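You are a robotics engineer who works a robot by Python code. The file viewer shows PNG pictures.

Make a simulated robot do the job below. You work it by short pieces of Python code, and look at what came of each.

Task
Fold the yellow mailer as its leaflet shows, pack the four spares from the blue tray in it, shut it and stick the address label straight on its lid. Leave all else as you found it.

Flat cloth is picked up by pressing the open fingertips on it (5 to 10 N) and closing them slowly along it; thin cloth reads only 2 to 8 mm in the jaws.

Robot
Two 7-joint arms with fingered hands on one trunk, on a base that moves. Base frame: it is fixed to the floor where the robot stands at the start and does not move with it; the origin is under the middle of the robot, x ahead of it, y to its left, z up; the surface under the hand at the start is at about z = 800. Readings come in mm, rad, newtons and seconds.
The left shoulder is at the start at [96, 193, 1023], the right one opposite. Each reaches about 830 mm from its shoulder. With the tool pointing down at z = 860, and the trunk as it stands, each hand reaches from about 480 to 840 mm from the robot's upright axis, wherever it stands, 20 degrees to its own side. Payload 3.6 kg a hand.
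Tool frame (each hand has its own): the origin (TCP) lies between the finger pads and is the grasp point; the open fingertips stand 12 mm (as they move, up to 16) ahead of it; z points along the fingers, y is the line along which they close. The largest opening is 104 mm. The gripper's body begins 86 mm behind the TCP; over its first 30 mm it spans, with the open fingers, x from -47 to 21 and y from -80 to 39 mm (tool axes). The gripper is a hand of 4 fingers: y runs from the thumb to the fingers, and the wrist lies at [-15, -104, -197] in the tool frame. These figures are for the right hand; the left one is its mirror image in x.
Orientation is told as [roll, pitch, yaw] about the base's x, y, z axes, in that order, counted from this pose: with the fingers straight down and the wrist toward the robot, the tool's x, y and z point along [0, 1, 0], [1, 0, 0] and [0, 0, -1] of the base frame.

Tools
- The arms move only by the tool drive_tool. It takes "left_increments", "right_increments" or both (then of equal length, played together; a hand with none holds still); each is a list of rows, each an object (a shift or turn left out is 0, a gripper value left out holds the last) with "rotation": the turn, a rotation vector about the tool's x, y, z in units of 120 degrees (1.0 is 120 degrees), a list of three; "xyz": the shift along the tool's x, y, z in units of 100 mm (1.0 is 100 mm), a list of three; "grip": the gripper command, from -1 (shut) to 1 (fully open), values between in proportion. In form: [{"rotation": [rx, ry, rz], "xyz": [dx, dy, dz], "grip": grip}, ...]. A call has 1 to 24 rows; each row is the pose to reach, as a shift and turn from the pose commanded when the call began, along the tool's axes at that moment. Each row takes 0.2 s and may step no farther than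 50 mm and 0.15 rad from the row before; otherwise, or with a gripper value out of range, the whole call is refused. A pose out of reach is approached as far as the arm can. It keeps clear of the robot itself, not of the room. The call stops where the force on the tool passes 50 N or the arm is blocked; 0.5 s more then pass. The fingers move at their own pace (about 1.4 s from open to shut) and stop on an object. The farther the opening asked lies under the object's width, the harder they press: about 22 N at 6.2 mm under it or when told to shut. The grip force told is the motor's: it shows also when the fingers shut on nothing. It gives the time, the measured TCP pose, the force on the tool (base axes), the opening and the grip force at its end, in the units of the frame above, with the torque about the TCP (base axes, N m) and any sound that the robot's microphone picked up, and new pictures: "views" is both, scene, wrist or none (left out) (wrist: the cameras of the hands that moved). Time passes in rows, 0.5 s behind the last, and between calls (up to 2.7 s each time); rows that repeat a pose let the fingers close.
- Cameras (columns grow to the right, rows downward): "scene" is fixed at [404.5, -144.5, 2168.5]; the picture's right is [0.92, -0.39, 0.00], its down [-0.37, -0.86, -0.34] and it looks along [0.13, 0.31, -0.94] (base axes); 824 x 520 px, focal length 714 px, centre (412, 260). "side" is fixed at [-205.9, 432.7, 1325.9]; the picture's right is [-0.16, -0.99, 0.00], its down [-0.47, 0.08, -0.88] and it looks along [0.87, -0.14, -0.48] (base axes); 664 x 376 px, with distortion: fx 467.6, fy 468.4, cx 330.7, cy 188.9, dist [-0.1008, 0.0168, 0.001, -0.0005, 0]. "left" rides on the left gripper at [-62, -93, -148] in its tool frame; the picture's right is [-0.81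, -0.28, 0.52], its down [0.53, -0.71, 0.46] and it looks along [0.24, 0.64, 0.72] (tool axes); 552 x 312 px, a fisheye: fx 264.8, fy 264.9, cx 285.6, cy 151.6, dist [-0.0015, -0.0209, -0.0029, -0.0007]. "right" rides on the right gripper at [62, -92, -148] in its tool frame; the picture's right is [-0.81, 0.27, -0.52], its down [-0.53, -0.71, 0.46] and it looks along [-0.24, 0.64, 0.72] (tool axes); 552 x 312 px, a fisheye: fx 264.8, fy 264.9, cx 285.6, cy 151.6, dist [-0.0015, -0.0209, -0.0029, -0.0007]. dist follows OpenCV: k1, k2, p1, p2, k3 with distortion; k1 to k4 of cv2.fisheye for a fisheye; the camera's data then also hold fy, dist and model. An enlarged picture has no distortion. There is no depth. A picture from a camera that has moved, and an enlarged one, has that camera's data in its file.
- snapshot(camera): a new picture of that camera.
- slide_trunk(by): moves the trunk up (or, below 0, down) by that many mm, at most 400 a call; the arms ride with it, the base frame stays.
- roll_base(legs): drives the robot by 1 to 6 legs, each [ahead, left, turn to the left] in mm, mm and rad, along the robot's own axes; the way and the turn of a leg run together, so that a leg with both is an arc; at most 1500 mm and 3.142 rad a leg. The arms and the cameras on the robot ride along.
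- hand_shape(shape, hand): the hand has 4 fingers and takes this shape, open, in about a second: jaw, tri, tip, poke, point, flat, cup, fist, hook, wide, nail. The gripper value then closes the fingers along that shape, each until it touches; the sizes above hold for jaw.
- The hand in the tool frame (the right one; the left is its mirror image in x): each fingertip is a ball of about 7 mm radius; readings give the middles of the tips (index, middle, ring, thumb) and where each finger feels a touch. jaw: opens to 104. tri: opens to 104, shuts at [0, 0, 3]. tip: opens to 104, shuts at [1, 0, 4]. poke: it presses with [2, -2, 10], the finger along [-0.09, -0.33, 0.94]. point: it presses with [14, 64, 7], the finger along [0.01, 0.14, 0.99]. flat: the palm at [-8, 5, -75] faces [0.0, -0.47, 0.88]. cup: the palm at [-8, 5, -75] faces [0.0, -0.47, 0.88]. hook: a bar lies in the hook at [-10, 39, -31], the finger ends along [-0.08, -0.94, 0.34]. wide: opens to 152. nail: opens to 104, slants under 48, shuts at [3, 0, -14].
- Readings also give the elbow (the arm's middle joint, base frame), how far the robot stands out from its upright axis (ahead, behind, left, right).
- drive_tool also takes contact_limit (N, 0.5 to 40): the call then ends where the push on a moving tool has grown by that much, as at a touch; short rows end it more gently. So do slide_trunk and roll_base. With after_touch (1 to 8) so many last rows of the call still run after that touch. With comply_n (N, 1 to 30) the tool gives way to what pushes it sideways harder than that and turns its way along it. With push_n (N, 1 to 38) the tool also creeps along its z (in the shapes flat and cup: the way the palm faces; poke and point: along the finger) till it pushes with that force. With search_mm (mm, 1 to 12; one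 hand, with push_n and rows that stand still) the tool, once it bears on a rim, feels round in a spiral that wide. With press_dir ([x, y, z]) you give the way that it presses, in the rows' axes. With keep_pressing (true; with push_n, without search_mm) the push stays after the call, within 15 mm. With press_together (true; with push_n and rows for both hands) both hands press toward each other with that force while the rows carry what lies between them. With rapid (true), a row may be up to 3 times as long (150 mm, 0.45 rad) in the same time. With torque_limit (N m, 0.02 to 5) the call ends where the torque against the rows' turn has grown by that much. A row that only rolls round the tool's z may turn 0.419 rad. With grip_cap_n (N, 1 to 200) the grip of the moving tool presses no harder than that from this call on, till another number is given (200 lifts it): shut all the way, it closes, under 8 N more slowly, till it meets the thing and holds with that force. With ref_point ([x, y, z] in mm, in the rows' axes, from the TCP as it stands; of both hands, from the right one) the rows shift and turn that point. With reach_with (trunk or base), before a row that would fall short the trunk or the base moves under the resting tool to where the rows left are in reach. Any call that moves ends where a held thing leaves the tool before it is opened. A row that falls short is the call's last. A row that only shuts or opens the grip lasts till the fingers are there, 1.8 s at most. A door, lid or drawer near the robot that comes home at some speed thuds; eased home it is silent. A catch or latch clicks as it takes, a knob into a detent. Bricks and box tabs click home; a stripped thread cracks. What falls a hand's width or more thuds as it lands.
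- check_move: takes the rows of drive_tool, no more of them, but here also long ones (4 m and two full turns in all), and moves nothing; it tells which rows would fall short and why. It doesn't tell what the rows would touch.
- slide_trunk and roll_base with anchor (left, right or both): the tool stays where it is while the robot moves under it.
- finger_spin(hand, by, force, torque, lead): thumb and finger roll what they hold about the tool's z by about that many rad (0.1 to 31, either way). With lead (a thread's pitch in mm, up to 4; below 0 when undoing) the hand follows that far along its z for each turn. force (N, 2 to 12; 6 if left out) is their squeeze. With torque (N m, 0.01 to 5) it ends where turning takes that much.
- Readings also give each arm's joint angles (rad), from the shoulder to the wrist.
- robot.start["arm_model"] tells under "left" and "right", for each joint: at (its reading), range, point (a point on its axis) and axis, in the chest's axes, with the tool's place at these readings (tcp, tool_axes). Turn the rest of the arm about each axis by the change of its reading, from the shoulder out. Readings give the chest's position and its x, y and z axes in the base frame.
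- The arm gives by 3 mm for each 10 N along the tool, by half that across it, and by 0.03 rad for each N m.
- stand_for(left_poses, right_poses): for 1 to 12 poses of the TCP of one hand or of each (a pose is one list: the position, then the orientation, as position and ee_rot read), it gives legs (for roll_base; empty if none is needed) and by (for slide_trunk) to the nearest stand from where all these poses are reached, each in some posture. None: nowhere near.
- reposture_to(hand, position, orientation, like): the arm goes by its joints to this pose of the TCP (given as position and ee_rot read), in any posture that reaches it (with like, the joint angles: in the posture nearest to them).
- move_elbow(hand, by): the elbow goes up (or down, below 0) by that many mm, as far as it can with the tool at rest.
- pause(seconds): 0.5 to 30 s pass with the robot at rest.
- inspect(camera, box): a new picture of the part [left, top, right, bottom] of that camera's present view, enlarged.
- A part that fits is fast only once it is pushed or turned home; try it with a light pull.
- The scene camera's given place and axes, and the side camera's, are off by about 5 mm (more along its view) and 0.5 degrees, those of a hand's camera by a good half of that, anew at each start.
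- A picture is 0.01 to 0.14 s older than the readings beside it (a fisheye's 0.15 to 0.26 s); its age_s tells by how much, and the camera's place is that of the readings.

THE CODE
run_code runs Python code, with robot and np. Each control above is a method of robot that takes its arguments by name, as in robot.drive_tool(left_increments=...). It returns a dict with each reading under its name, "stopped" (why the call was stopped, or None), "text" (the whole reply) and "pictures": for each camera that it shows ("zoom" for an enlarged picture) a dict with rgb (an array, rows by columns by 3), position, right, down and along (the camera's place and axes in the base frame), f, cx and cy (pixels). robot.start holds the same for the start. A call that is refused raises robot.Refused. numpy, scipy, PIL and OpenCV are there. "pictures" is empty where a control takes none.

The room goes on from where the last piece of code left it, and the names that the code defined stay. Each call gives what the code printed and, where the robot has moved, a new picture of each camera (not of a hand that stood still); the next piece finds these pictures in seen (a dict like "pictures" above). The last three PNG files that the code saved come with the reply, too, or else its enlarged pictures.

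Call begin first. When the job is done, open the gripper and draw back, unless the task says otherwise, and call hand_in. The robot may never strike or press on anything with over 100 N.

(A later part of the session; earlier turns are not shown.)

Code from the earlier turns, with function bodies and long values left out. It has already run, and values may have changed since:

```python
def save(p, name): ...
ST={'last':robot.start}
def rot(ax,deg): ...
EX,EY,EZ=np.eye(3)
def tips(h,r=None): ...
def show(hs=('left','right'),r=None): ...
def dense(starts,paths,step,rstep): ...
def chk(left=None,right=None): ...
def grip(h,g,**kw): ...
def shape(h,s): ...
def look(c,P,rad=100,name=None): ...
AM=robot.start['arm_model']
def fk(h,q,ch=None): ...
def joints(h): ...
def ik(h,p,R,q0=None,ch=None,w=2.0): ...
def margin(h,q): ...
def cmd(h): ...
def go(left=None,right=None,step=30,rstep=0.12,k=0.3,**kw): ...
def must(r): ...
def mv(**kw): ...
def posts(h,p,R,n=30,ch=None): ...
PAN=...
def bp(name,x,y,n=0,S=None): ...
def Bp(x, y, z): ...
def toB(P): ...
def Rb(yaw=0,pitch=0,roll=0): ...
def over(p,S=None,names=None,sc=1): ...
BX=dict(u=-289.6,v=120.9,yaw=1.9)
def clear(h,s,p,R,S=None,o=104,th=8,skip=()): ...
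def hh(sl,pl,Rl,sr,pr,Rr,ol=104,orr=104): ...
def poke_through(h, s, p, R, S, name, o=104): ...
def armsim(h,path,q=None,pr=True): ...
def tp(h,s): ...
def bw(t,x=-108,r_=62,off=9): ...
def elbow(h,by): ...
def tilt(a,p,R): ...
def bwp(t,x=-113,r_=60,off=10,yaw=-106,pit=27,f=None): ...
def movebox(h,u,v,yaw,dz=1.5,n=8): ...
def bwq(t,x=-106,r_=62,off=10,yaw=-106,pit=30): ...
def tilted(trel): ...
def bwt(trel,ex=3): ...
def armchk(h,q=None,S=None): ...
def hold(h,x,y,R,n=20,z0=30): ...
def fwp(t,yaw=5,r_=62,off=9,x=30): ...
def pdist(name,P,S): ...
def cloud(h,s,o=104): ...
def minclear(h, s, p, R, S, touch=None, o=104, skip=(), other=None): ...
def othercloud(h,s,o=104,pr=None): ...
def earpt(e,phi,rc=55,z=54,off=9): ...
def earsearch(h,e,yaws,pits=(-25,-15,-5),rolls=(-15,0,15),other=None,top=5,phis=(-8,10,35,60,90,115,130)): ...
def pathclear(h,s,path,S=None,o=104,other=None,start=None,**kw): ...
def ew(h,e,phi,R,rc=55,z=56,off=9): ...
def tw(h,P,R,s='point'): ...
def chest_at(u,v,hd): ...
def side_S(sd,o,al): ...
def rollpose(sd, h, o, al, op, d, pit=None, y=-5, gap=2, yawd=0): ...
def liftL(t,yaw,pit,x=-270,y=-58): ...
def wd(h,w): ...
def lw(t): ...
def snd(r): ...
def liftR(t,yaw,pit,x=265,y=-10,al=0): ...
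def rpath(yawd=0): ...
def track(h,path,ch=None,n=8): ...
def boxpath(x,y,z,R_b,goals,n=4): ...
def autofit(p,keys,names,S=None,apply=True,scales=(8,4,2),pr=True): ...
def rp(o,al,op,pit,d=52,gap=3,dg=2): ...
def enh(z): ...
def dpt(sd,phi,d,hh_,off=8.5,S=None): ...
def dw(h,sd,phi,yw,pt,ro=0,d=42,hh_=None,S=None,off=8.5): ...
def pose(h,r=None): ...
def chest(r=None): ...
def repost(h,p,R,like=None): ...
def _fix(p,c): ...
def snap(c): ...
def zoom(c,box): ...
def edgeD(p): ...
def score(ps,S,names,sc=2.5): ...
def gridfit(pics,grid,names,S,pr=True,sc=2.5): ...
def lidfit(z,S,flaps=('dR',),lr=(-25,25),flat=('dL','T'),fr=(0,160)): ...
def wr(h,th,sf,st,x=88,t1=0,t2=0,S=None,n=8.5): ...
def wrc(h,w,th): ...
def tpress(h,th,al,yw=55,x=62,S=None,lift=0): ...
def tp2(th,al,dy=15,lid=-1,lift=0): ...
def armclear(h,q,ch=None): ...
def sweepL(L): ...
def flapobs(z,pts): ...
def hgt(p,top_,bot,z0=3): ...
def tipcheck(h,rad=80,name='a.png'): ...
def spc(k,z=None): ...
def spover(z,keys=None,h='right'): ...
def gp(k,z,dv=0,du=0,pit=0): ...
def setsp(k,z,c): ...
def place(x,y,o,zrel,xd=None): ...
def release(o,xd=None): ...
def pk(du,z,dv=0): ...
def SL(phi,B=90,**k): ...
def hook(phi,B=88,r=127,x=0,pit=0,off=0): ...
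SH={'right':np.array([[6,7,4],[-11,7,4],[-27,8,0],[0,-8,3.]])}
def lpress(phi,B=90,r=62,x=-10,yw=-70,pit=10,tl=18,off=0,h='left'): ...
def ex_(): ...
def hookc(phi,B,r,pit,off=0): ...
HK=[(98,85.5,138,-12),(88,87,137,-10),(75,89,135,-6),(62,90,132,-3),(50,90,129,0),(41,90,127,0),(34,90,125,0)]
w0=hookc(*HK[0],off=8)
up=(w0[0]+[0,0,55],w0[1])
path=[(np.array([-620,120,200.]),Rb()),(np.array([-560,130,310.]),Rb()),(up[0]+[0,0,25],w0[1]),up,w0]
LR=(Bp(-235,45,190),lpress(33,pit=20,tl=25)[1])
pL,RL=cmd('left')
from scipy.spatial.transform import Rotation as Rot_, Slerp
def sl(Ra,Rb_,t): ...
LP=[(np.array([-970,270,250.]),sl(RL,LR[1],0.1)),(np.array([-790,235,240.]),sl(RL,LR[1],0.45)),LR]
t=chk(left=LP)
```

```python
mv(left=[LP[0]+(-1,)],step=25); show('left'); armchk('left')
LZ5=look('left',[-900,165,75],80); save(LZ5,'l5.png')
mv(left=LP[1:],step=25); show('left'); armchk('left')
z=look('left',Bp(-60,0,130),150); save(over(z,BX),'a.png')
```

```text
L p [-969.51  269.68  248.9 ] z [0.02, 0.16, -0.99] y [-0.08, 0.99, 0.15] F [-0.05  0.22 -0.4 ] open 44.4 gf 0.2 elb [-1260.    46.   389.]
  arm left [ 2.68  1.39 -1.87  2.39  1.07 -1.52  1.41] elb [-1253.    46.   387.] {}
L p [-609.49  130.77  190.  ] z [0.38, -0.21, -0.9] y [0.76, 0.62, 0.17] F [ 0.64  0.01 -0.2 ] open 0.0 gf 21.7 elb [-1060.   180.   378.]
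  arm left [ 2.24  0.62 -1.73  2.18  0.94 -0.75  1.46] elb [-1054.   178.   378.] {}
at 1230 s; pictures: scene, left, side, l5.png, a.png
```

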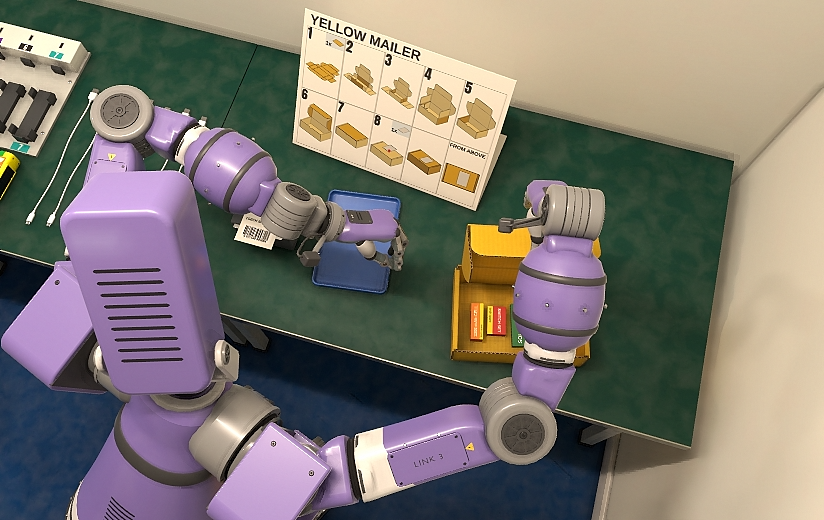

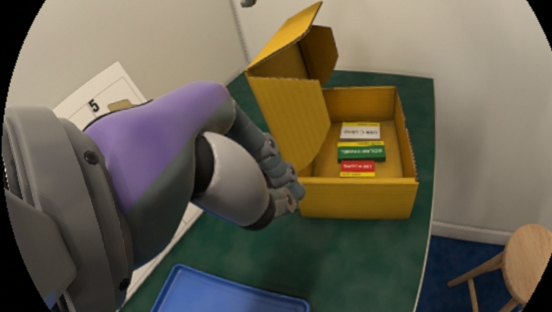

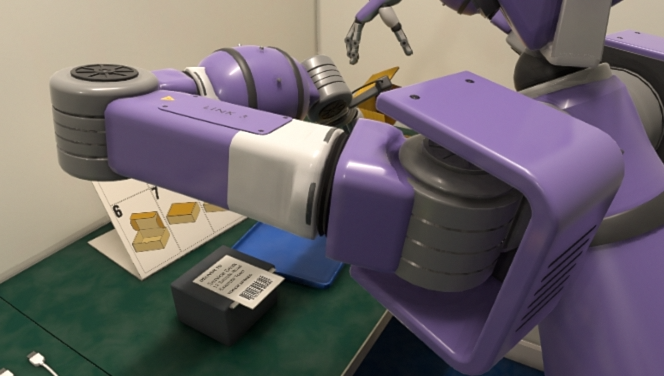

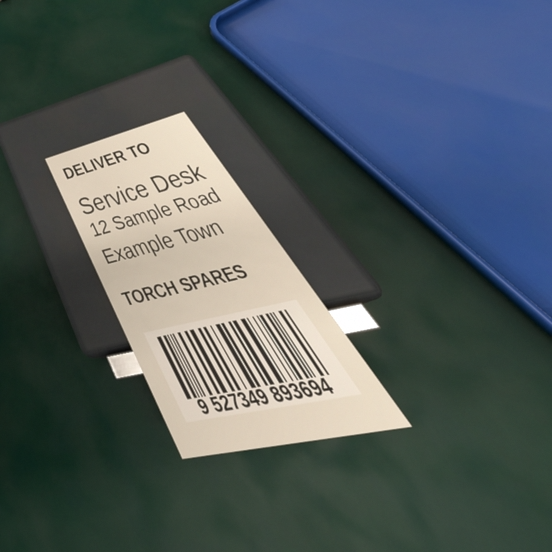

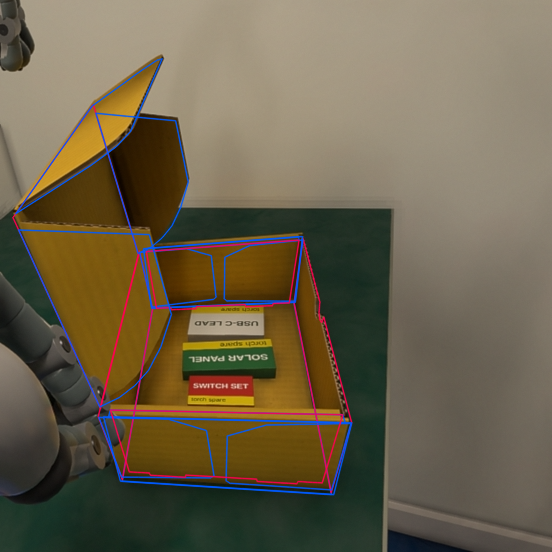

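```python
must(go(right=[up,w0],step=10,contact_limit=2)); show('right')
r=go(right=[hookc(*a) for a in HK[:3]],step=5,contact_limit=4); show('right'); snd(r)
z=look('left',Bp(-60,0,130),150); save(over(z,SL(75,89)),'a.png')
```

```text
R p [-395.6   202.36  229.  ] z [0.05, -0.21, -0.98] y [-0.23, 0.95, -0.21] F [-0.92 -0.62  0.8 ] open 98.5 gf 0.1 elb [-357. -118.  333.]
R p [-380.61  133.67  224.1 ] z [0.03, -0.1, -0.99] y [-0.22, 0.97, -0.11] F [-1.16  1.89  1.4 ] open 98.4 gf 0.0 elb [-326. -210.  325.]
  > right_touch: [[7.2, 45.4, -12.5], -, -, -]
at 1237 s; pictures: scene, right, side, a.png
```

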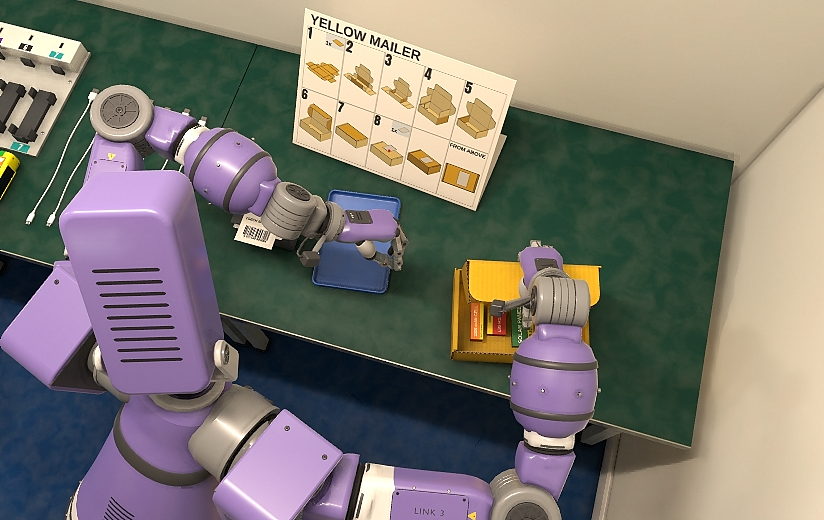

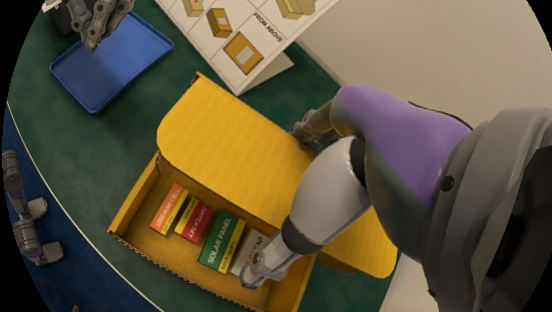

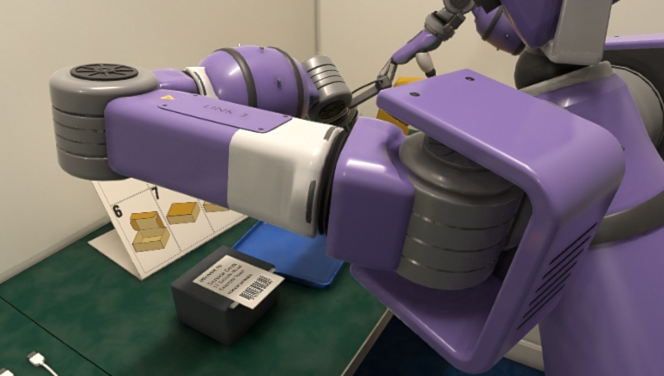

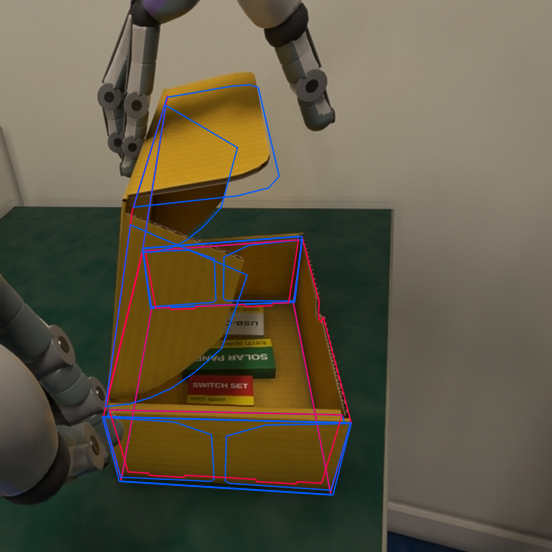

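```python
r=go(right=[hookc(*a) for a in HK[3:5]],step=4,contact_limit=4); show('right'); snd(r)
robot.pause(seconds=0.5)
z=look('left',Bp(-60,0,130),150); S=gridfit(z,{'B':np.arange(85,93,1.),'lid':np.arange(25,50,0.7)},['lid','dL','T'],SL(50)); S=gridfit(z,{'T':np.arange(60,95,1.)},['T'],S); save(over(z,S),'a.png'); print(180-S['B']-S['lid'])
z=look('scene',Bp(0,0,60),190); save(over(z,S),'b.png')
```

```text
R p [-368.55   84.54  189.7 ] z [-0.0, 0.0, -1.0] y [-0.23, 0.97, 0.0] F [-1.38  1.06  2.  ] open 95.8 gf 0.1 elb [-325. -298.  330.]
  > right_touch: [[6.0, 46.7, 8.9], -, -, -]
{'B': 90.0, 'lid': 39.7} sc 0.52; {'T': 70.0} sc 0.64; 50.30000000000001
at 1244 s; pictures: scene, right, side, a.png, b.png
```

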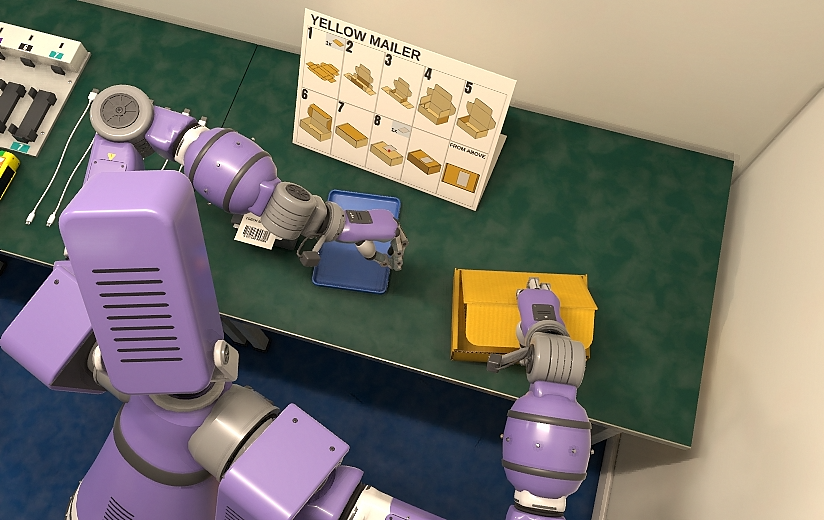

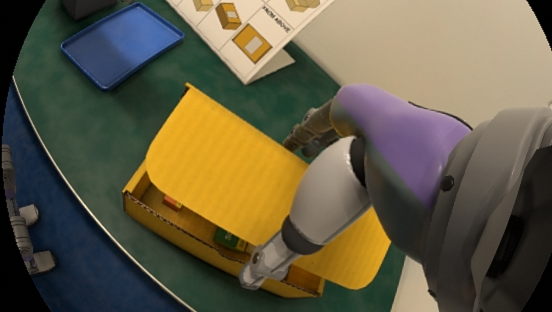

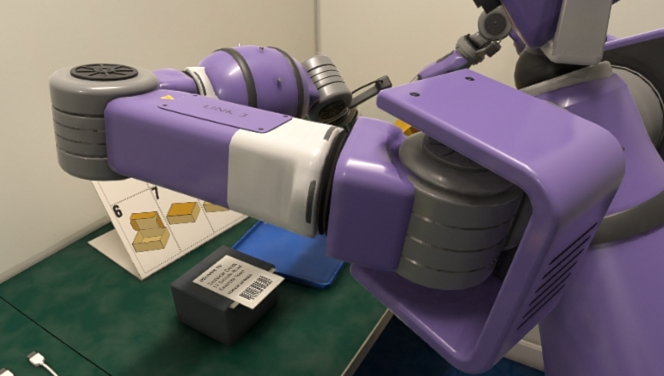

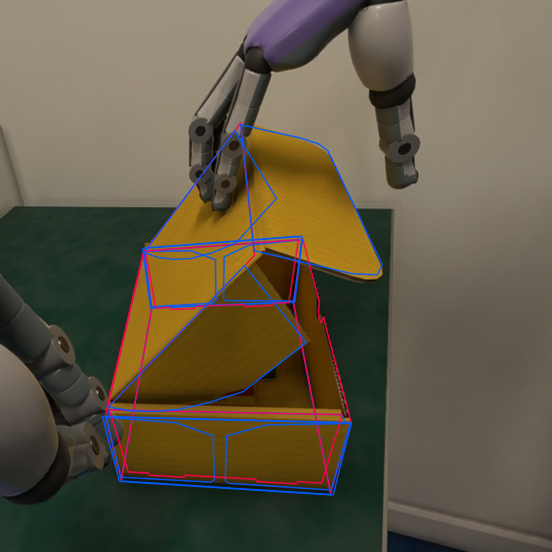

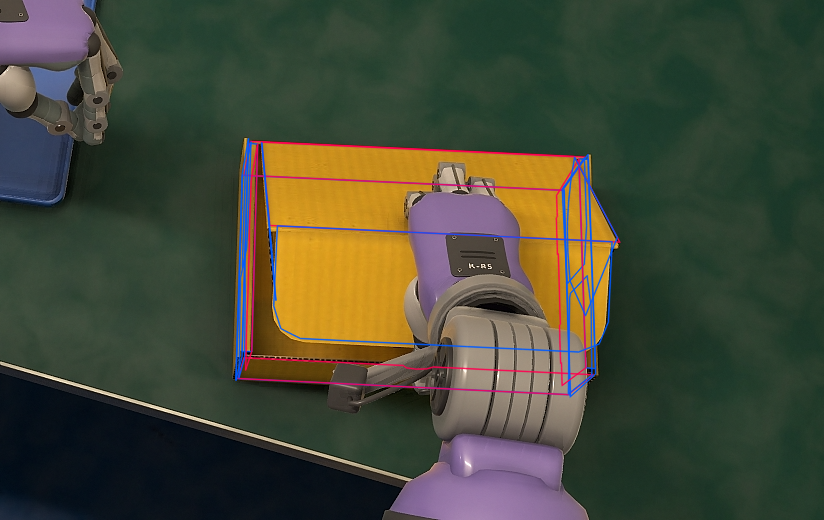

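```python
BX['T']=72
r=go(right=[hookc(41,90,127,0),hookc(35,90,125,0)],step=4,contact_limit=4); show('right'); snd(r)
robot.pause(seconds=0.5)
z=look('left',Bp(-60,0,110),150); S=gridfit(z,{'B':np.arange(87,93,1.),'lid':np.arange(45,62,0.5)},['lid','dL'],SL(35)); S=gridfit(z,{'T':np.arange(60,95,1.)},['T'],S); save(over(z,S),'a.png'); print(180-S['B']-S['lid'])
oc=othercloud('right','jaw')
KW=dict(pit=20,tl=25,r=60,x=-15)
wa=lpress(35,off=25,**KW); wb=lpress(35,off=6,**KW)
LP2=[(wa[0]-rot(EZ,BX['yaw'])@[110,0,-15],wa[1]),wa,wb]
print([toB(w[0]).round(0) for w in LP2], pathclear('left','jaw',LP2,S=S,o=0,other=oc), pathclear('left','jaw',LP2,S=S,o=0,other=oc,skip=('lid',)))
armsim('left',LP2); print(chk(left=LP2))
```

```text
R p [-365.19   64.44  163.5 ] z [-0.0, 0.0, -1.0] y [-0.22, 0.97, 0.0] F [-1.1  0.4  0.7] open 95.5 gf 0.0 elb [-331. -319.  339.]
  > right_touch: [[5.0, 45.7, 9.5], -, -, -]
{'B': 90.0, 'lid': 54.0} sc 0.58; {'T': 72.0} sc 0.62; 36.0
[array([-119.,   53.,  162.]), array([ -9.,  53., 147.]), array([ -9.,  43., 131.])] (6.2, 'thumb', 'lid', 31, 32) (33.1, 'ring', 'B', 31, 32)
   e0 [ 2.17  0.28 -1.75  1.71  0.99 -0.65  1.35] m0.68 elb [-945.  181.  362.] {}
   e0 [ 2.07 -0.09 -1.7   1.12  1.25 -0.58  0.99] m0.32 elb [-839.  143.  335.] {}
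   e0 [ 2.05 -0.1  -1.72  1.14  1.18 -0.57  1.05] m0.31 elb [-836.  141.  327.] {}
every row is in reach
left fingertips at the last pose, as now bent (base frame): [[743.0, 147.0, 931.0], [742.0, 163.0, 925.0], [745.0, 181.0, 921.0], [738.0, 155.0, 930.0]]
at 1252 s; pictures: scene, right, side, a.png
```

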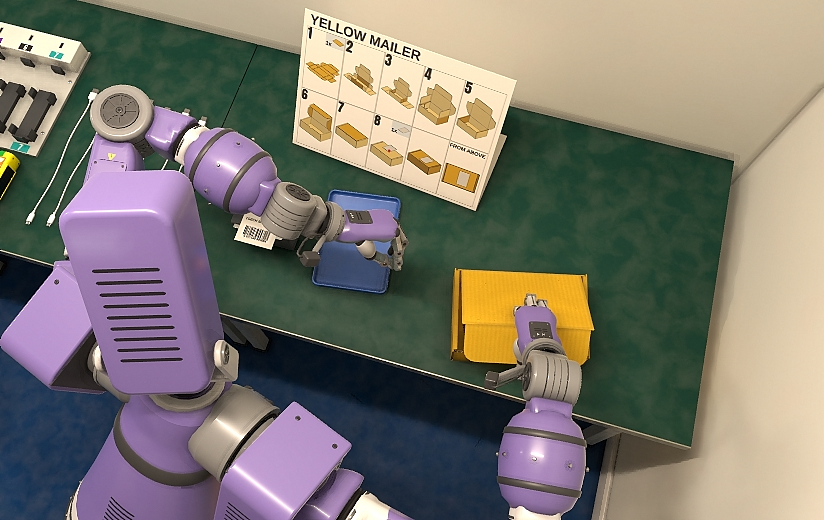

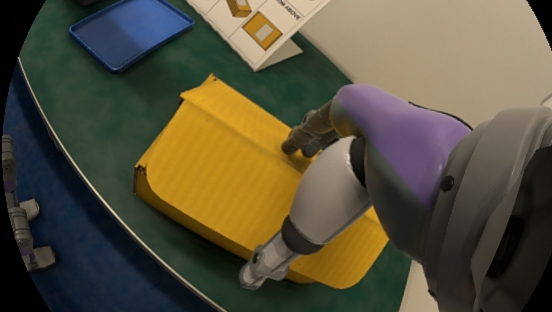

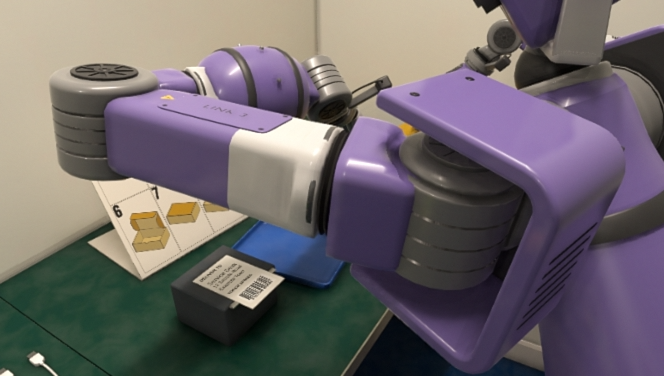

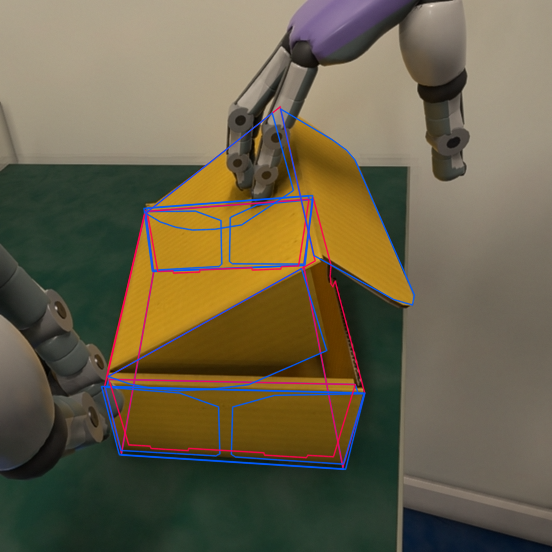

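```python
SH['left']=np.array(ST['left_fingertips'],float); print(SH['left'])
for tl in (25,28,31):
    w=lpress(34,pit=20,tl=tl,r=60,x=-15); S=SL(34); n=bp('lid',0,200,-1,S)-bp('lid',0,200,0,S)
    P=w[0]+SH['left']@w[1].T; print(tl,((P-bp('lid',0,200,-8.5,S))@n).round(1),[toB(q).round(0) for q in P])
KW=dict(pit=20,tl=25,r=58,x=-15)
wa=lpress(36,off=25,**KW); wb=lpress(36,off=6,**KW)
LP2=[(wa[0]-rot(EZ,BX['yaw'])@[110,0,-15],wa[1]),wa]
mv(left=LP2,step=20); must(go(left=wb,step=5,contact_limit=2)); show()
r=go(left=[lpress(36,**KW),lpress(33,**KW)],step=1.5,contact_limit=4); show(); snd(r)
z=look('left',Bp(-20,-30,110),130); save(over(z,SL(34)),'a.png')
```

```text
Traceback (most recent call last):
  File "code235", line 1, in <module>
    SH['left']=np.array(ST['left_fingertips'],float); print(SH['left'])
                        ~~^^^^^^^^^^^^^^^^^^^
KeyError: 'left_fingertips'
at 1252 s; pictures: none, as the robot has not moved
```

```python
def ttips(h): p,R=pose(h); return (tips(h)-p)@R
SH['left']=ttips('left'); print(SH['left'])
for tl in (25,28,31):
    w=lpress(34,pit=20,tl=tl,r=60,x=-15); S=SL(34); n=bp('lid',0,200,-1,S)-bp('lid',0,200,0,S)
    P=w[0]+SH['left']@w[1].T; print(tl,((P-bp('lid',0,200,-8.5,S))@n).round(1),[toB(q).round(0) for q in P])
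KW=dict(pit=20,tl=25,r=58,x=-15)
wa=lpress(36,off=25,**KW); wb=lpress(36,off=6,**KW)
LP2=[(wa[0]-rot(EZ,BX['yaw'])@[110,0,-15],wa[1]),wa]
mv(left=LP2,step=20); must(go(left=wb,step=5,contact_limit=2)); show()
z=look('left',Bp(-20,-30,110),130); save(over(z,SL(36)),'a.png')
```

```text
[[-7.4  3.5  4.1]
 [ 9.6  1.3  3.5]
 [27.3  4.1 -0. ]
 [-0.3 -2.2  0.5]]
25 [0.  2.2 9.1 2.1] [array([-15.,  34., 122.]), array([-23.,  48., 115.]), array([-28.,  65., 112.]), array([-24.,  39., 121.])]
28 [0.  1.4 7.4 1.9] [array([-15.,  34., 122.]), array([-23.,  47., 114.]), array([-28.,  64., 110.]), array([-24.,  39., 121.])]
31 [0.  0.6 5.7 1.7] [array([-15.,  34., 122.]), array([-23.,  47., 114.]), array([-28.,  64., 108.]), array([-24.,  39., 121.])]
L p [-404.71  179.83  128.  ] z [0.38, -0.21, -0.9] y [0.76, 0.63, 0.17] F [-0.83  0.23  0.  ] open 0.0 gf 21.9 elb [-860.  152.  312.]
R p [-364.81   63.98  162.6 ] z [-0.0, 0.0, -1.0] y [-0.22, 0.97, 0.0] F [0.12 0.49 0.7 ] open 99.6 gf 0.0 elb [-333. -324.  342.]
  > right_touch: [[4.8, 45.9, 8.3], -, -, -]
at 1258 s; pictures: scene, right, left, side, a.png
```

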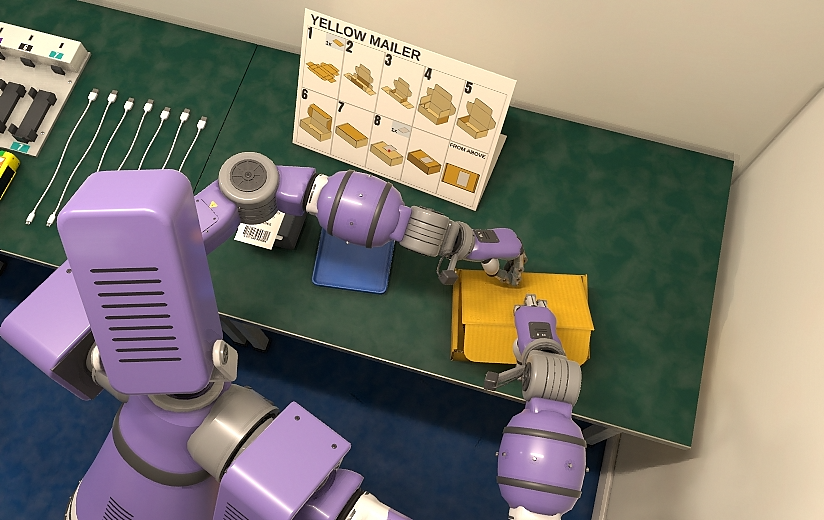

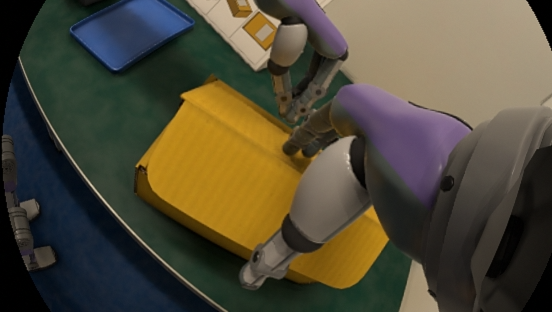

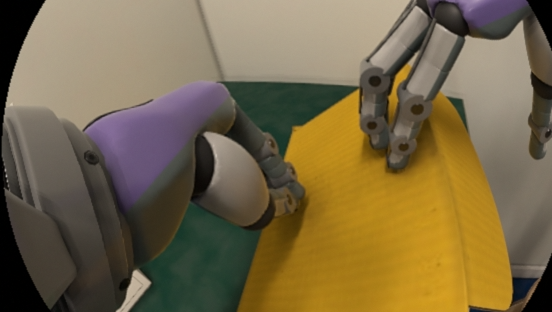

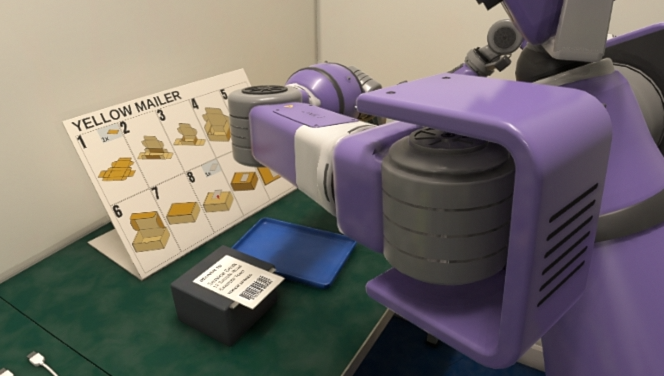

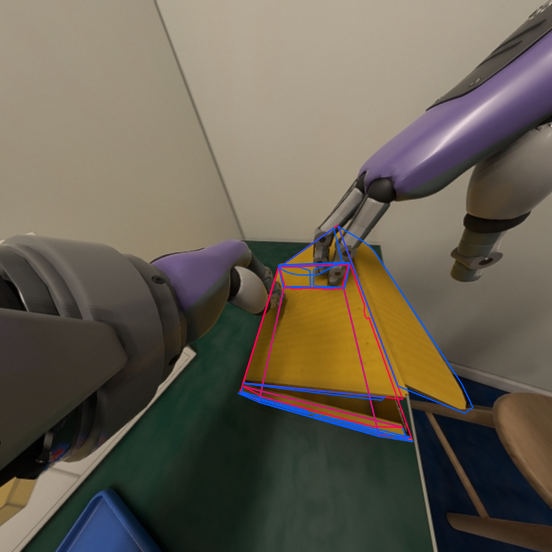

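```python
def lidnow(S0,name='a.png',Tr=(60,115),pr=(20,42),zoomP=None):
    z=look('left',Bp(-90,-55,110),62)
    S=gridfit(z,{'lid':np.arange(90-pr[1],90-pr[0],0.5)},['lid','dL'],S0); S=gridfit(z,{'T':np.arange(*Tr,1.)},['T'],S)
    print('phi',180-S['B']-S['lid'],'tip',toB(bp('T',0,385.3,0,S)).round(1))
    save(np.hstack([enh(z),over(z,S)]),name); return S,z
r=go(left=[lpress(36,**KW),lpress(33.5,**KW)],step=1.5,contact_limit=5); show(); snd(r)
S,z=lidnow(SL(34))
```

```text
L p [-401.31  175.51  122.2 ] z [0.38, -0.21, -0.9] y [0.76, 0.63, 0.17] F [-0.44 -0.1   0.5 ] open 0.0 gf 22.1 elb [-859.  145.  297.]
R p [-364.84   63.7   162.7 ] z [-0.0, 0.0, -1.0] y [-0.22, 0.97, 0.0] F [-0.11 -0.34  1.6 ] open 102.1 gf 0.1 elb [-334. -323.  337.]
  > right_touch: [[5.9, 48.3, 10.4], -, -, -]
{'lid': 50.0} sc 0.12; {'T': 78.0} sc 0.19; phi 40.0 tip [  0.  -96.7 136.1]
at 1260 s; pictures: scene, left, side, a.png
```

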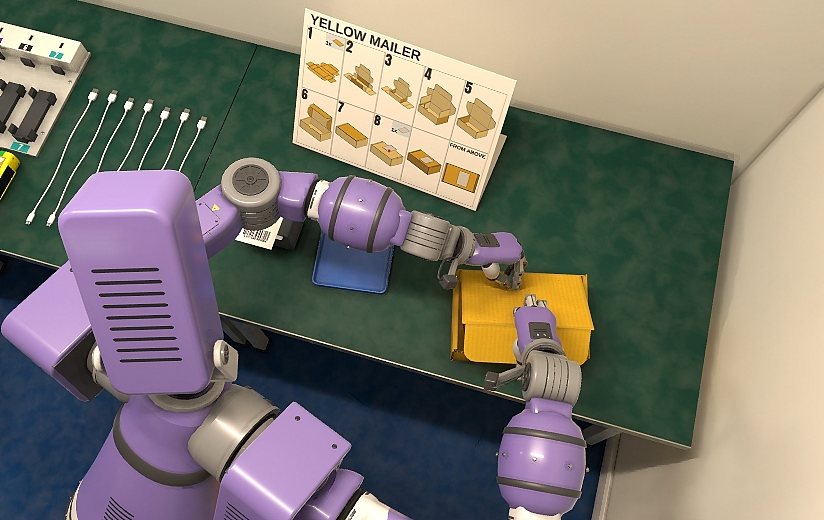

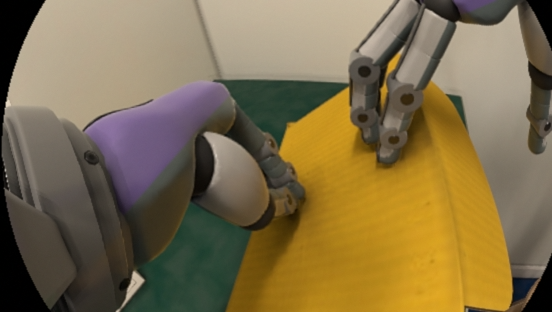

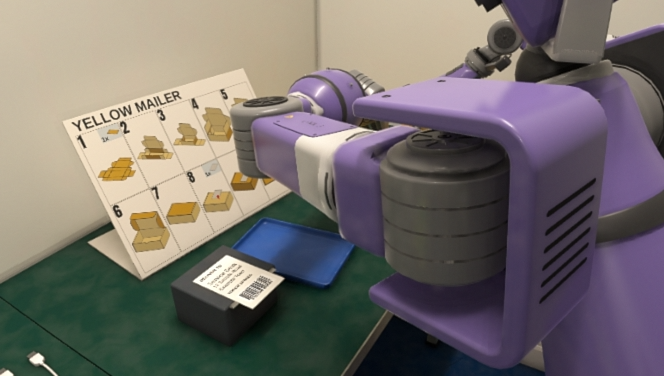

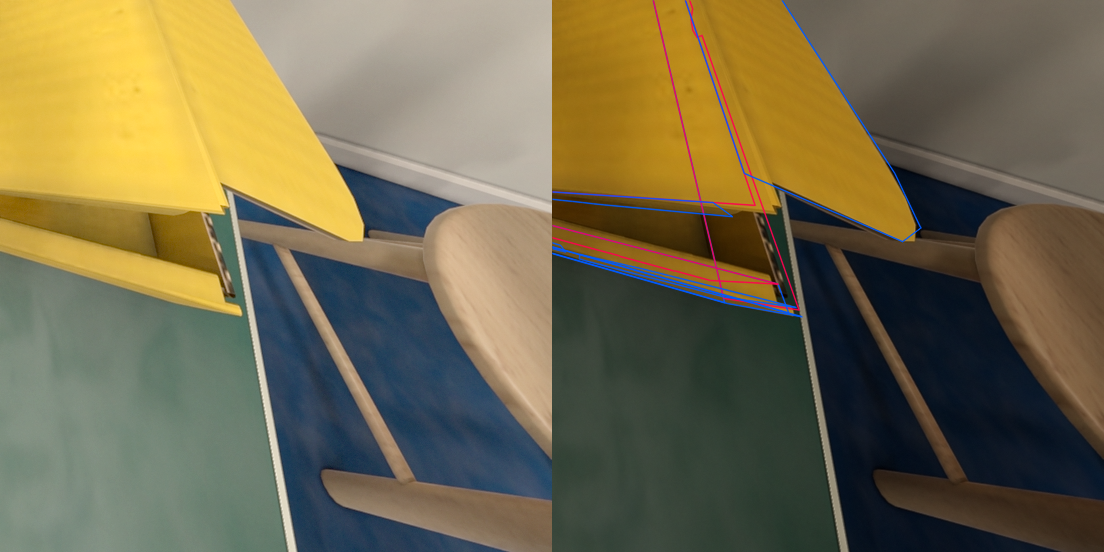

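```python
r=go(left=[lpress(33.5,off=-4,**KW)],step=1,contact_limit=3); show(); snd(r)
z=look('left',Bp(-90,-55,110),62); save(np.hstack([over(z,SL(36)),over(z,SL(33))]),'a.png')
```

```text
STOPPED: stopped in row 5 (left hand): the force on the tool changed by as much as was asked; the commanded pose now lies on the row's line, as far along as the tool got
L p [-401.69  174.55  119.8 ] z [0.38, -0.21, -0.9] y [0.76, 0.63, 0.17] F [0.05 1.2  2.  ] open 0.0 gf 21.7 elb [-856.  151.  298.]
R p [-364.77   63.62  162.4 ] z [-0.0, -0.0, -1.0] y [-0.22, 0.97, -0.0] F [0.84 0.55 0.1 ] open 100.6 gf 0.0 elb [-331. -322.  337.]
   TXT ["stopped in row 5 (left hand): the force on the tool changed by as much as was asked; the commanded pose now lies on the row's line, as far along as the tool got"]
at 1262 s; pictures: scene, side, a.png
```

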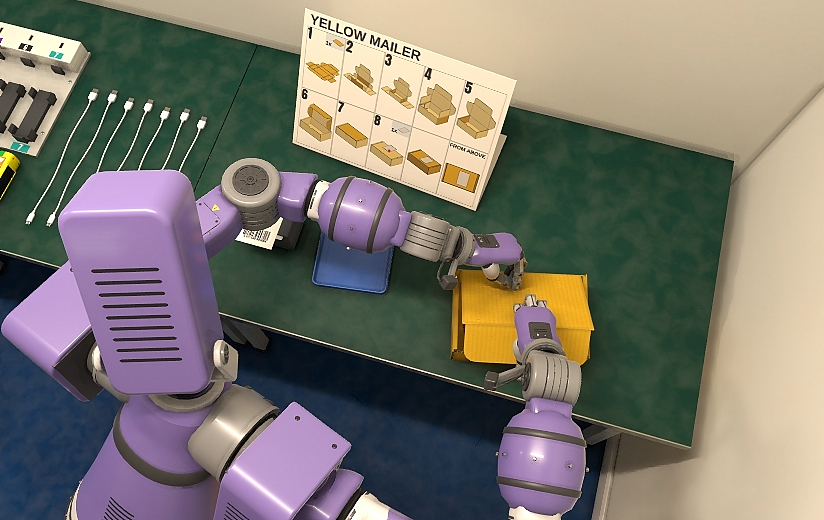

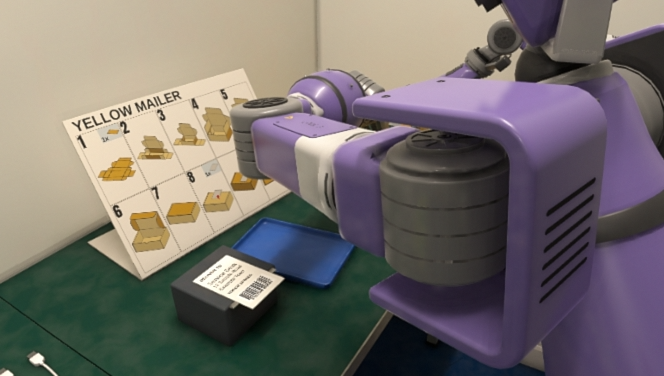

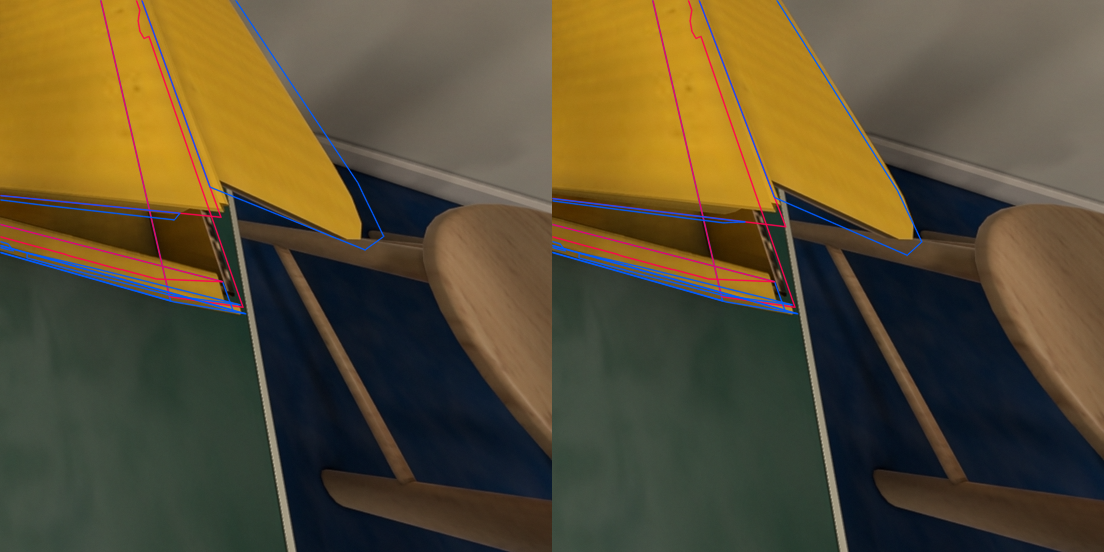

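```python
p,R=cmd('right'); ey_=rot(EZ,BX['yaw'])@EY
must(go(right=[(p+[0,0,12]+3*ey_,R),(p+[0,0,40]-10*ey_,R),(p+[0,0,50]-70*ey_,R)],step=12,contact_limit=3))
grip('right',-1); SH['right']=ttips('right'); print(SH['right']); show()
def tpush(phi,Tt,r=48,x=-5,pit=50,off=0,B=90):
    S=SL(phi,B,T=Tt); R=Rb(0,pit); n=bp('T',0,340,-1,S)-bp('T',0,340,0,S); Q=SH['right']@R.T; i=np.argmin(Q@n); q=Q[i]-ex_()*((Q[i]-Q[:2].mean(0))@ex_())
    return (bp('T',x,313+r,-8.5-off,S)-q,R)
for ph,Tt in [(35,72),(33,90),(31,108),(26,107),(22,103)]:
    w=tpush(ph,Tt); print(ph,Tt,toB(w[0]).round(0),wd('right',w),minclear('right','jaw',*w,SL(ph,T=Tt),o=0),minclear('right','jaw',*w,SL(ph,T=Tt),o=0,skip=('T',)))
RP=[tpush(35,72,off=35),tpush(35,72,off=10)]
print(pathclear('right','jaw',RP,S=SL(35),o=0,other=othercloud('left','jaw',0))); armsim('right',RP+[tpush(31,108),tpush(22,103)]); print(chk(right=RP+[tpush(31,108)]))
```

```text
[[  5.8   4.2   3.9]
 [-11.3   3.3   1.9]
 [-27.3   3.8   1.1]
 [ -0.2  -2.7   2.3]]
L p [-401.77  174.49  119.8 ] z [0.38, -0.21, -0.9] y [0.76, 0.63, 0.17] F [-0.3   0.53  0.9 ] open 0.0 gf 21.9 elb [-856.  151.  298.]
R p [-347.89   -3.91  214.7 ] z [-0.0, -0.0, -1.0] y [-0.22, 0.97, -0.0] F [ 0.03 -0.36  0.  ] open 0.1 gf 22.4 elb [-357. -386.  376.]
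35 72 [ -8. -97. 147.] 385 (-0.7, 'thumb', 'T') (37.6, 'index', 'lid')
33 90 [ -8. -90. 129.] 393 (-0.4, 'index', 'T') (30.6, 'middle', 'lid')
31 108 [ -8. -79. 115.] 400 (-1.4, 'middle', 'T') (17.6, 'middle', 'lid')
26 107 [ -8. -82. 102.] 405 (-1.5, 'middle', 'T') (6.8, 'thumb', 'F')
22 103 [ -8. -86.  92.] 410 (-1.5, 'middle', 'T') (1.3, 'thumb', 'F')
(9.3, 'thumb', 'T', 14, 15)
   e0 [ 2.94  2.22 -2.39  1.99  2.43 -0.65 -1.3 ] m0.03 elb [-423. -440.  201.] {}
   e0 [ 2.94  2.17 -2.49  1.96  2.55 -0.58 -1.45] m0.03 elb [-412. -433.  209.] {}
   e24 [ 2.78  2.01 -2.54  1.98  2.83 -0.41 -1.72] m0.03 elb [-386. -427.  253.] {}
   e33 [ 2.74  2.02 -2.54  1.97  2.83 -0.42 -1.75] m0.03 elb [-390. -433.  253.] {}
right hand would fall short: row 3 (row 3: joint 3, 5 at its end (1 is at the shoulder); short by 29.0 mm and 0.0 rad; another posture of the arm reaches the last pose; with reach_with the robot looks for a place from which the rows are in reach)
right fingertips at the last pose, as now bent (base frame): [[685.0, 54.0, 914.0], [700.0, 44.0, 915.0], [714.0, 37.0, 916.0], [689.0, 45.0, 910.0]]
at 1270 s; pictures: scene, right, side
```

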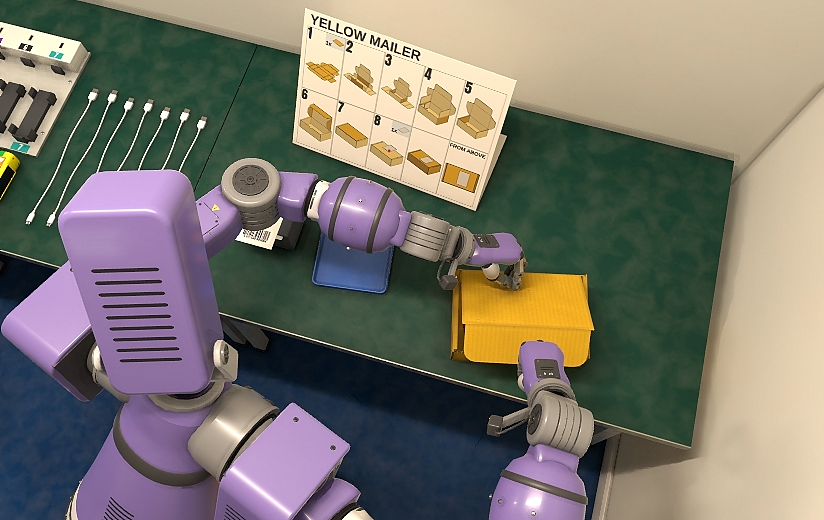

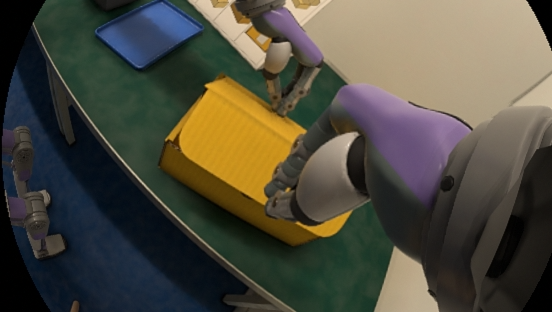

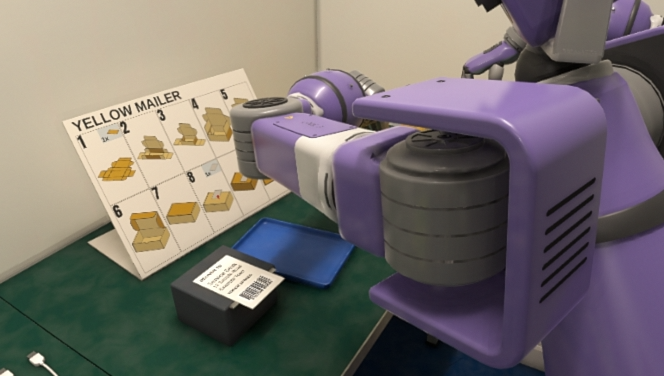

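```python
print(joints('right'))
def tpush(phi,Tt,r=48,x=-5,pit=50,off=0,B=90,yw=0,rl=0):
    S=SL(phi,B,T=Tt); R=Rb(yw,pit,rl); n=bp('T',0,340,-1,S)-bp('T',0,340,0,S); Q=SH['right']@R.T; i=np.argmin(Q@n)
    p=bp('T',x,313+r,-8.5,S)-Q[i]
    for it in range(3):
        sp=minclear('right','jaw',p,R,S,o=0,skip=tuple(k for k in PAN if k!='T'))[0]; p=p-n*min(sp+1.2,0)
    return (p+n*off,R)
def simq(h,path,q=None):
    q=joints(h) if q is None else q; rg=np.array(AM[h]['range']); mid=rg.mean(1); ms=[];es=[]
    D=dense({h:cmd(h)},{h:path},40,0.2)[h]
    for w in D:
        m=margin(h,q); q0=q+0.3*np.sign(mid-q)*np.clip(0.5-m,0,1)
        q,e=ik(h,np.array(w[0]),w[1],q0,None,w=1.0); ms.append(margin(h,q).min()); es.append(e)
    return round(min(ms),2),round(max(es),1),q,fk(h,q)[2][3].round(0)
for yw in (0,-20,-35):
  for pit in (25,35,45):
    P_=[tpush(35,72,off=30,yw=yw,pit=pit),tpush(35,72,yw=yw,pit=pit),tpush(31,108,yw=yw,pit=pit),tpush(24,105,yw=yw,pit=pit)]
    print(yw,pit,simq('right',P_),minclear('right','jaw',*P_[2],SL(31,T=108),o=0),minclear('right','jaw',*P_[2],SL(31,T=108),o=0,skip=('T',)))
posts('right',*tpush(31,108));
```

```text
[ 1.63  1.76 -0.96  2.04  1.9  -1.05 -0.3 ]
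0 25 (np.float64(0.29), np.float64(0.0), array([ 1.86,  1.71, -1.74,  1.96,  2.57, -0.3 , -1.25]), array([-344., -379.,  344.])) (-1.2, 'middle', 'T') (-1.0, 'middle', 'lid')
0 35 (np.float64(0.03), np.float64(0.0), array([ 2.63,  1.81, -2.48,  1.92,  2.83, -0.35, -1.63]), array([-357., -397.,  297.])) (-1.2, 'middle', 'T') (6.3, 'middle', 'lid')
0 45 (np.float64(0.03), np.float64(21.1), array([ 2.73,  1.94, -2.54,  1.94,  2.83, -0.4 , -1.7 ]), array([-376., -419.,  268.])) (-1.2, 'index', 'T') (14.0, 'middle', 'lid')
-20 25 (np.float64(0.23), np.float64(0.0), array([ 2.12,  1.76, -2.  ,  2.2 ,  0.43, -0.28,  0.99]), array([-352., -395.,  332.])) (-1.2, 'index', 'T') (4.5, 'index', 'lid')
-20 35 (np.float64(0.22), np.float64(0.0), array([ 1.1 ,  1.76, -1.25,  2.18,  2.11,  0.42, -0.67]), array([-343., -373.,  376.])) (-1.2, 'index', 'T') (11.1, 'index', 'lid')
-20 45 (np.float64(0.24), np.float64(0.0), array([ 1.81,  1.72, -2.01,  2.13,  1.77,  0.55, -0.48]), array([-348., -387.,  339.])) (-1.2, 'index', 'T') (17.7, 'index', 'lid')
-35 25 (np.float64(0.08), np.float64(0.0), array([ 1.89,  1.7 , -1.84,  2.33,  0.04, -0.67,  1.52]), array([-344., -378.,  340.])) (-1.2, 'index', 'T') (4.9, 'index', 'lid')
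-35 35 (np.float64(0.03), np.float64(0.0), array([ 2.53,  1.81, -2.54,  2.33, -0.34, -0.65,  1.67]), array([-358., -401.,  300.])) (-1.2, 'index', 'T') (10.5, 'index', 'lid')
-35 45 (np.float64(0.03), np.float64(0.1), array([ 2.32,  1.71, -2.54,  2.29, -0.87, -0.81,  2.14]), array([-348., -384.,  316.])) (-1.2, 'index', 'T') (16.4, 'index', 'lid')
   [ 0.13  0.77  0.49  1.85 -0.96  0.74  1.86] marg 0.66 elb [-440. -390.  137.]
   [-0.4   1.31  0.46  1.85  0.37  0.52  0.8 ] marg 0.66 elb [-360. -398.  283.]
   [ 0.94  1.67 -1.14  1.85  0.95  0.73  0.37] marg 0.66 elb [-336. -356.  354.]
   [ 1.73  1.66 -1.87  1.85  0.83  0.66  0.45] marg 0.66 elb [-340. -369.  338.]
   [ 0.12  0.78  0.48  1.85  2.2  -0.72 -1.3 ] marg 0.66 elb [-437. -392.  141.]
   [ 0.57  0.26  0.81  1.85 -1.57  1.39  2.09] marg 0.62 elb [-528. -261.   50.]
   [ 1.77  1.67 -1.9   1.85 -2.32 -0.66 -2.69] marg 0.31 elb [-341. -369.  337.]
   [-0.6   1.39  0.58  1.85 -2.57 -0.57 -2.5 ] marg 0.30 elb [-351. -388.  306.]
   [ 2.42  0.43  2.47  1.85 -1.14 -1.97 -2.89] marg 0.04 elb [-403.  -56.  412.]
   [2.51 0.54 2.54 1.85 1.88 1.83 0.2 ] marg 0.03 elb [-385.  -85.  428.]
at 1270 s; pictures: none, as the robot has not moved
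```

```python
r=elbow('right',-170); print(r['stopped']); show()
for yw,pit in [(0,45),(0,50),(-10,45),(8,45),(0,40)]:
    P_=[tpush(35,72,off=30,yw=yw,pit=pit),tpush(35,72,yw=yw,pit=pit),tpush(31,108,yw=yw,pit=pit),tpush(24,105,yw=yw,pit=pit)]
    print(yw,pit,simq('right',P_),chk(right=P_))
```

```text
arm right [ 2.77  1.74 -1.95  2.04  1.76 -1.26 -0.24] elb [-342. -375.  321.] {}
None
L p [-401.3   174.23  120.2 ] z [0.38, -0.21, -0.9] y [0.76, 0.63, 0.17] F [-0.42  1.46  2.4 ] open 0.0 gf 21.7 elb [-856.  151.  298.]
R p [-347.83   -3.99  213.3 ] z [0.0, -0.0, -1.0] y [-0.23, 0.97, -0.0] F [-0.44  0.54  0.9 ] open 0.1 gf 22.0 elb [-347. -376.  319.]
0 45 (np.float64(0.03), np.float64(20.2), array([ 2.74,  1.94, -2.54,  1.94,  2.83, -0.4 , -1.7 ]), array([-375., -419.,  266.])) right hand would fall short: row 3, 4 (row 3: joint 3, 5 at its end (1 is at the shoulder); short by 15.0 mm and 0.0 rad; another posture of the arm reaches the last pose; with reach_with the robot looks for a place from which the rows are in reach)
right fingertips at the last pose, as now bent (base frame): [[689.0, 44.0, 897.0], [704.0, 36.0, 898.0], [719.0, 28.0, 900.0], [694.0, 37.0, 897.0]]
0 50 (np.float64(0.03), np.float64(31.8), array([ 2.77,  2.01, -2.54,  1.95,  2.83, -0.43, -1.73]), array([-386., -429.,  252.])) right hand would fall short: row 3, 4 (row 3: joint 1, 3 at its end (1 is at the shoulder); short by 34.0 mm and 0.0 rad; another posture of the arm reaches the last pose; with reach_with the robot looks for a place from which the rows are in reach)
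right fingertips at the last pose, as now bent (base frame): [[689.0, 44.0, 897.0], [704.0, 36.0, 898.0], [719.0, 28.0, 900.0], [694.0, 37.0, 897.0]]
-10 45 (np.float64(0.03), np.float64(16.5), array([ 2.71,  2.  , -2.54,  2.06,  2.83, -0.18, -1.71]), array([-386., -432.,  258.])) right hand would fall short: row 3, 4 (row 3: joint 3, 5 at its end (1 is at the shoulder); short by 10.0 mm and 0.0 rad; another posture of the arm reaches the last pose; with reach_with the robot looks for a place from which the rows are in reach)
right fingertips at the last pose, as now bent (base frame): [[689.0, 45.0, 897.0], [702.0, 34.0, 898.0], [716.0, 23.0, 900.0], [693.0, 36.0, 897.0]]
8 45 (np.float64(0.03), np.float64(20.3), array([ 2.72,  1.93, -2.54,  1.96,  2.83, -0.51, -1.74]), array([-373., -418.,  269.])) right hand would fall short: row 3, 4 (row 3: joint 3, 5 at its end (1 is at the shoulder); short by 16.0 mm and 0.0 rad; another posture of the arm reaches the last pose; with reach_with the robot looks for a place from which the rows are in reach)
right fingertips at the last pose, as now bent (base frame): [[658.0, 56.0, 895.0], [674.0, 50.0, 896.0], [690.0, 44.0, 898.0], [664.0, 50.0, 895.0]]
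0 40 (np.float64(0.03), np.float64(8.2), array([ 2.71,  1.88, -2.54,  1.93,  2.83, -0.38, -1.67]), array([-365., -408.,  279.])) right hand would fall short: row 4 (row 4: joint 3, 5 at its end (1 is at the shoulder); short by 14.0 mm and 0.0 rad; another posture of the arm reaches the last pose; with reach_with the robot looks for a place from which the rows are in reach)
right fingertips at the last pose, as now bent (base frame): [[689.0, 44.0, 897.0], [704.0, 36.0, 898.0], [719.0, 28.0, 900.0], [694.0, 37.0, 898.0]]
at 1273 s; pictures: scene, side
```

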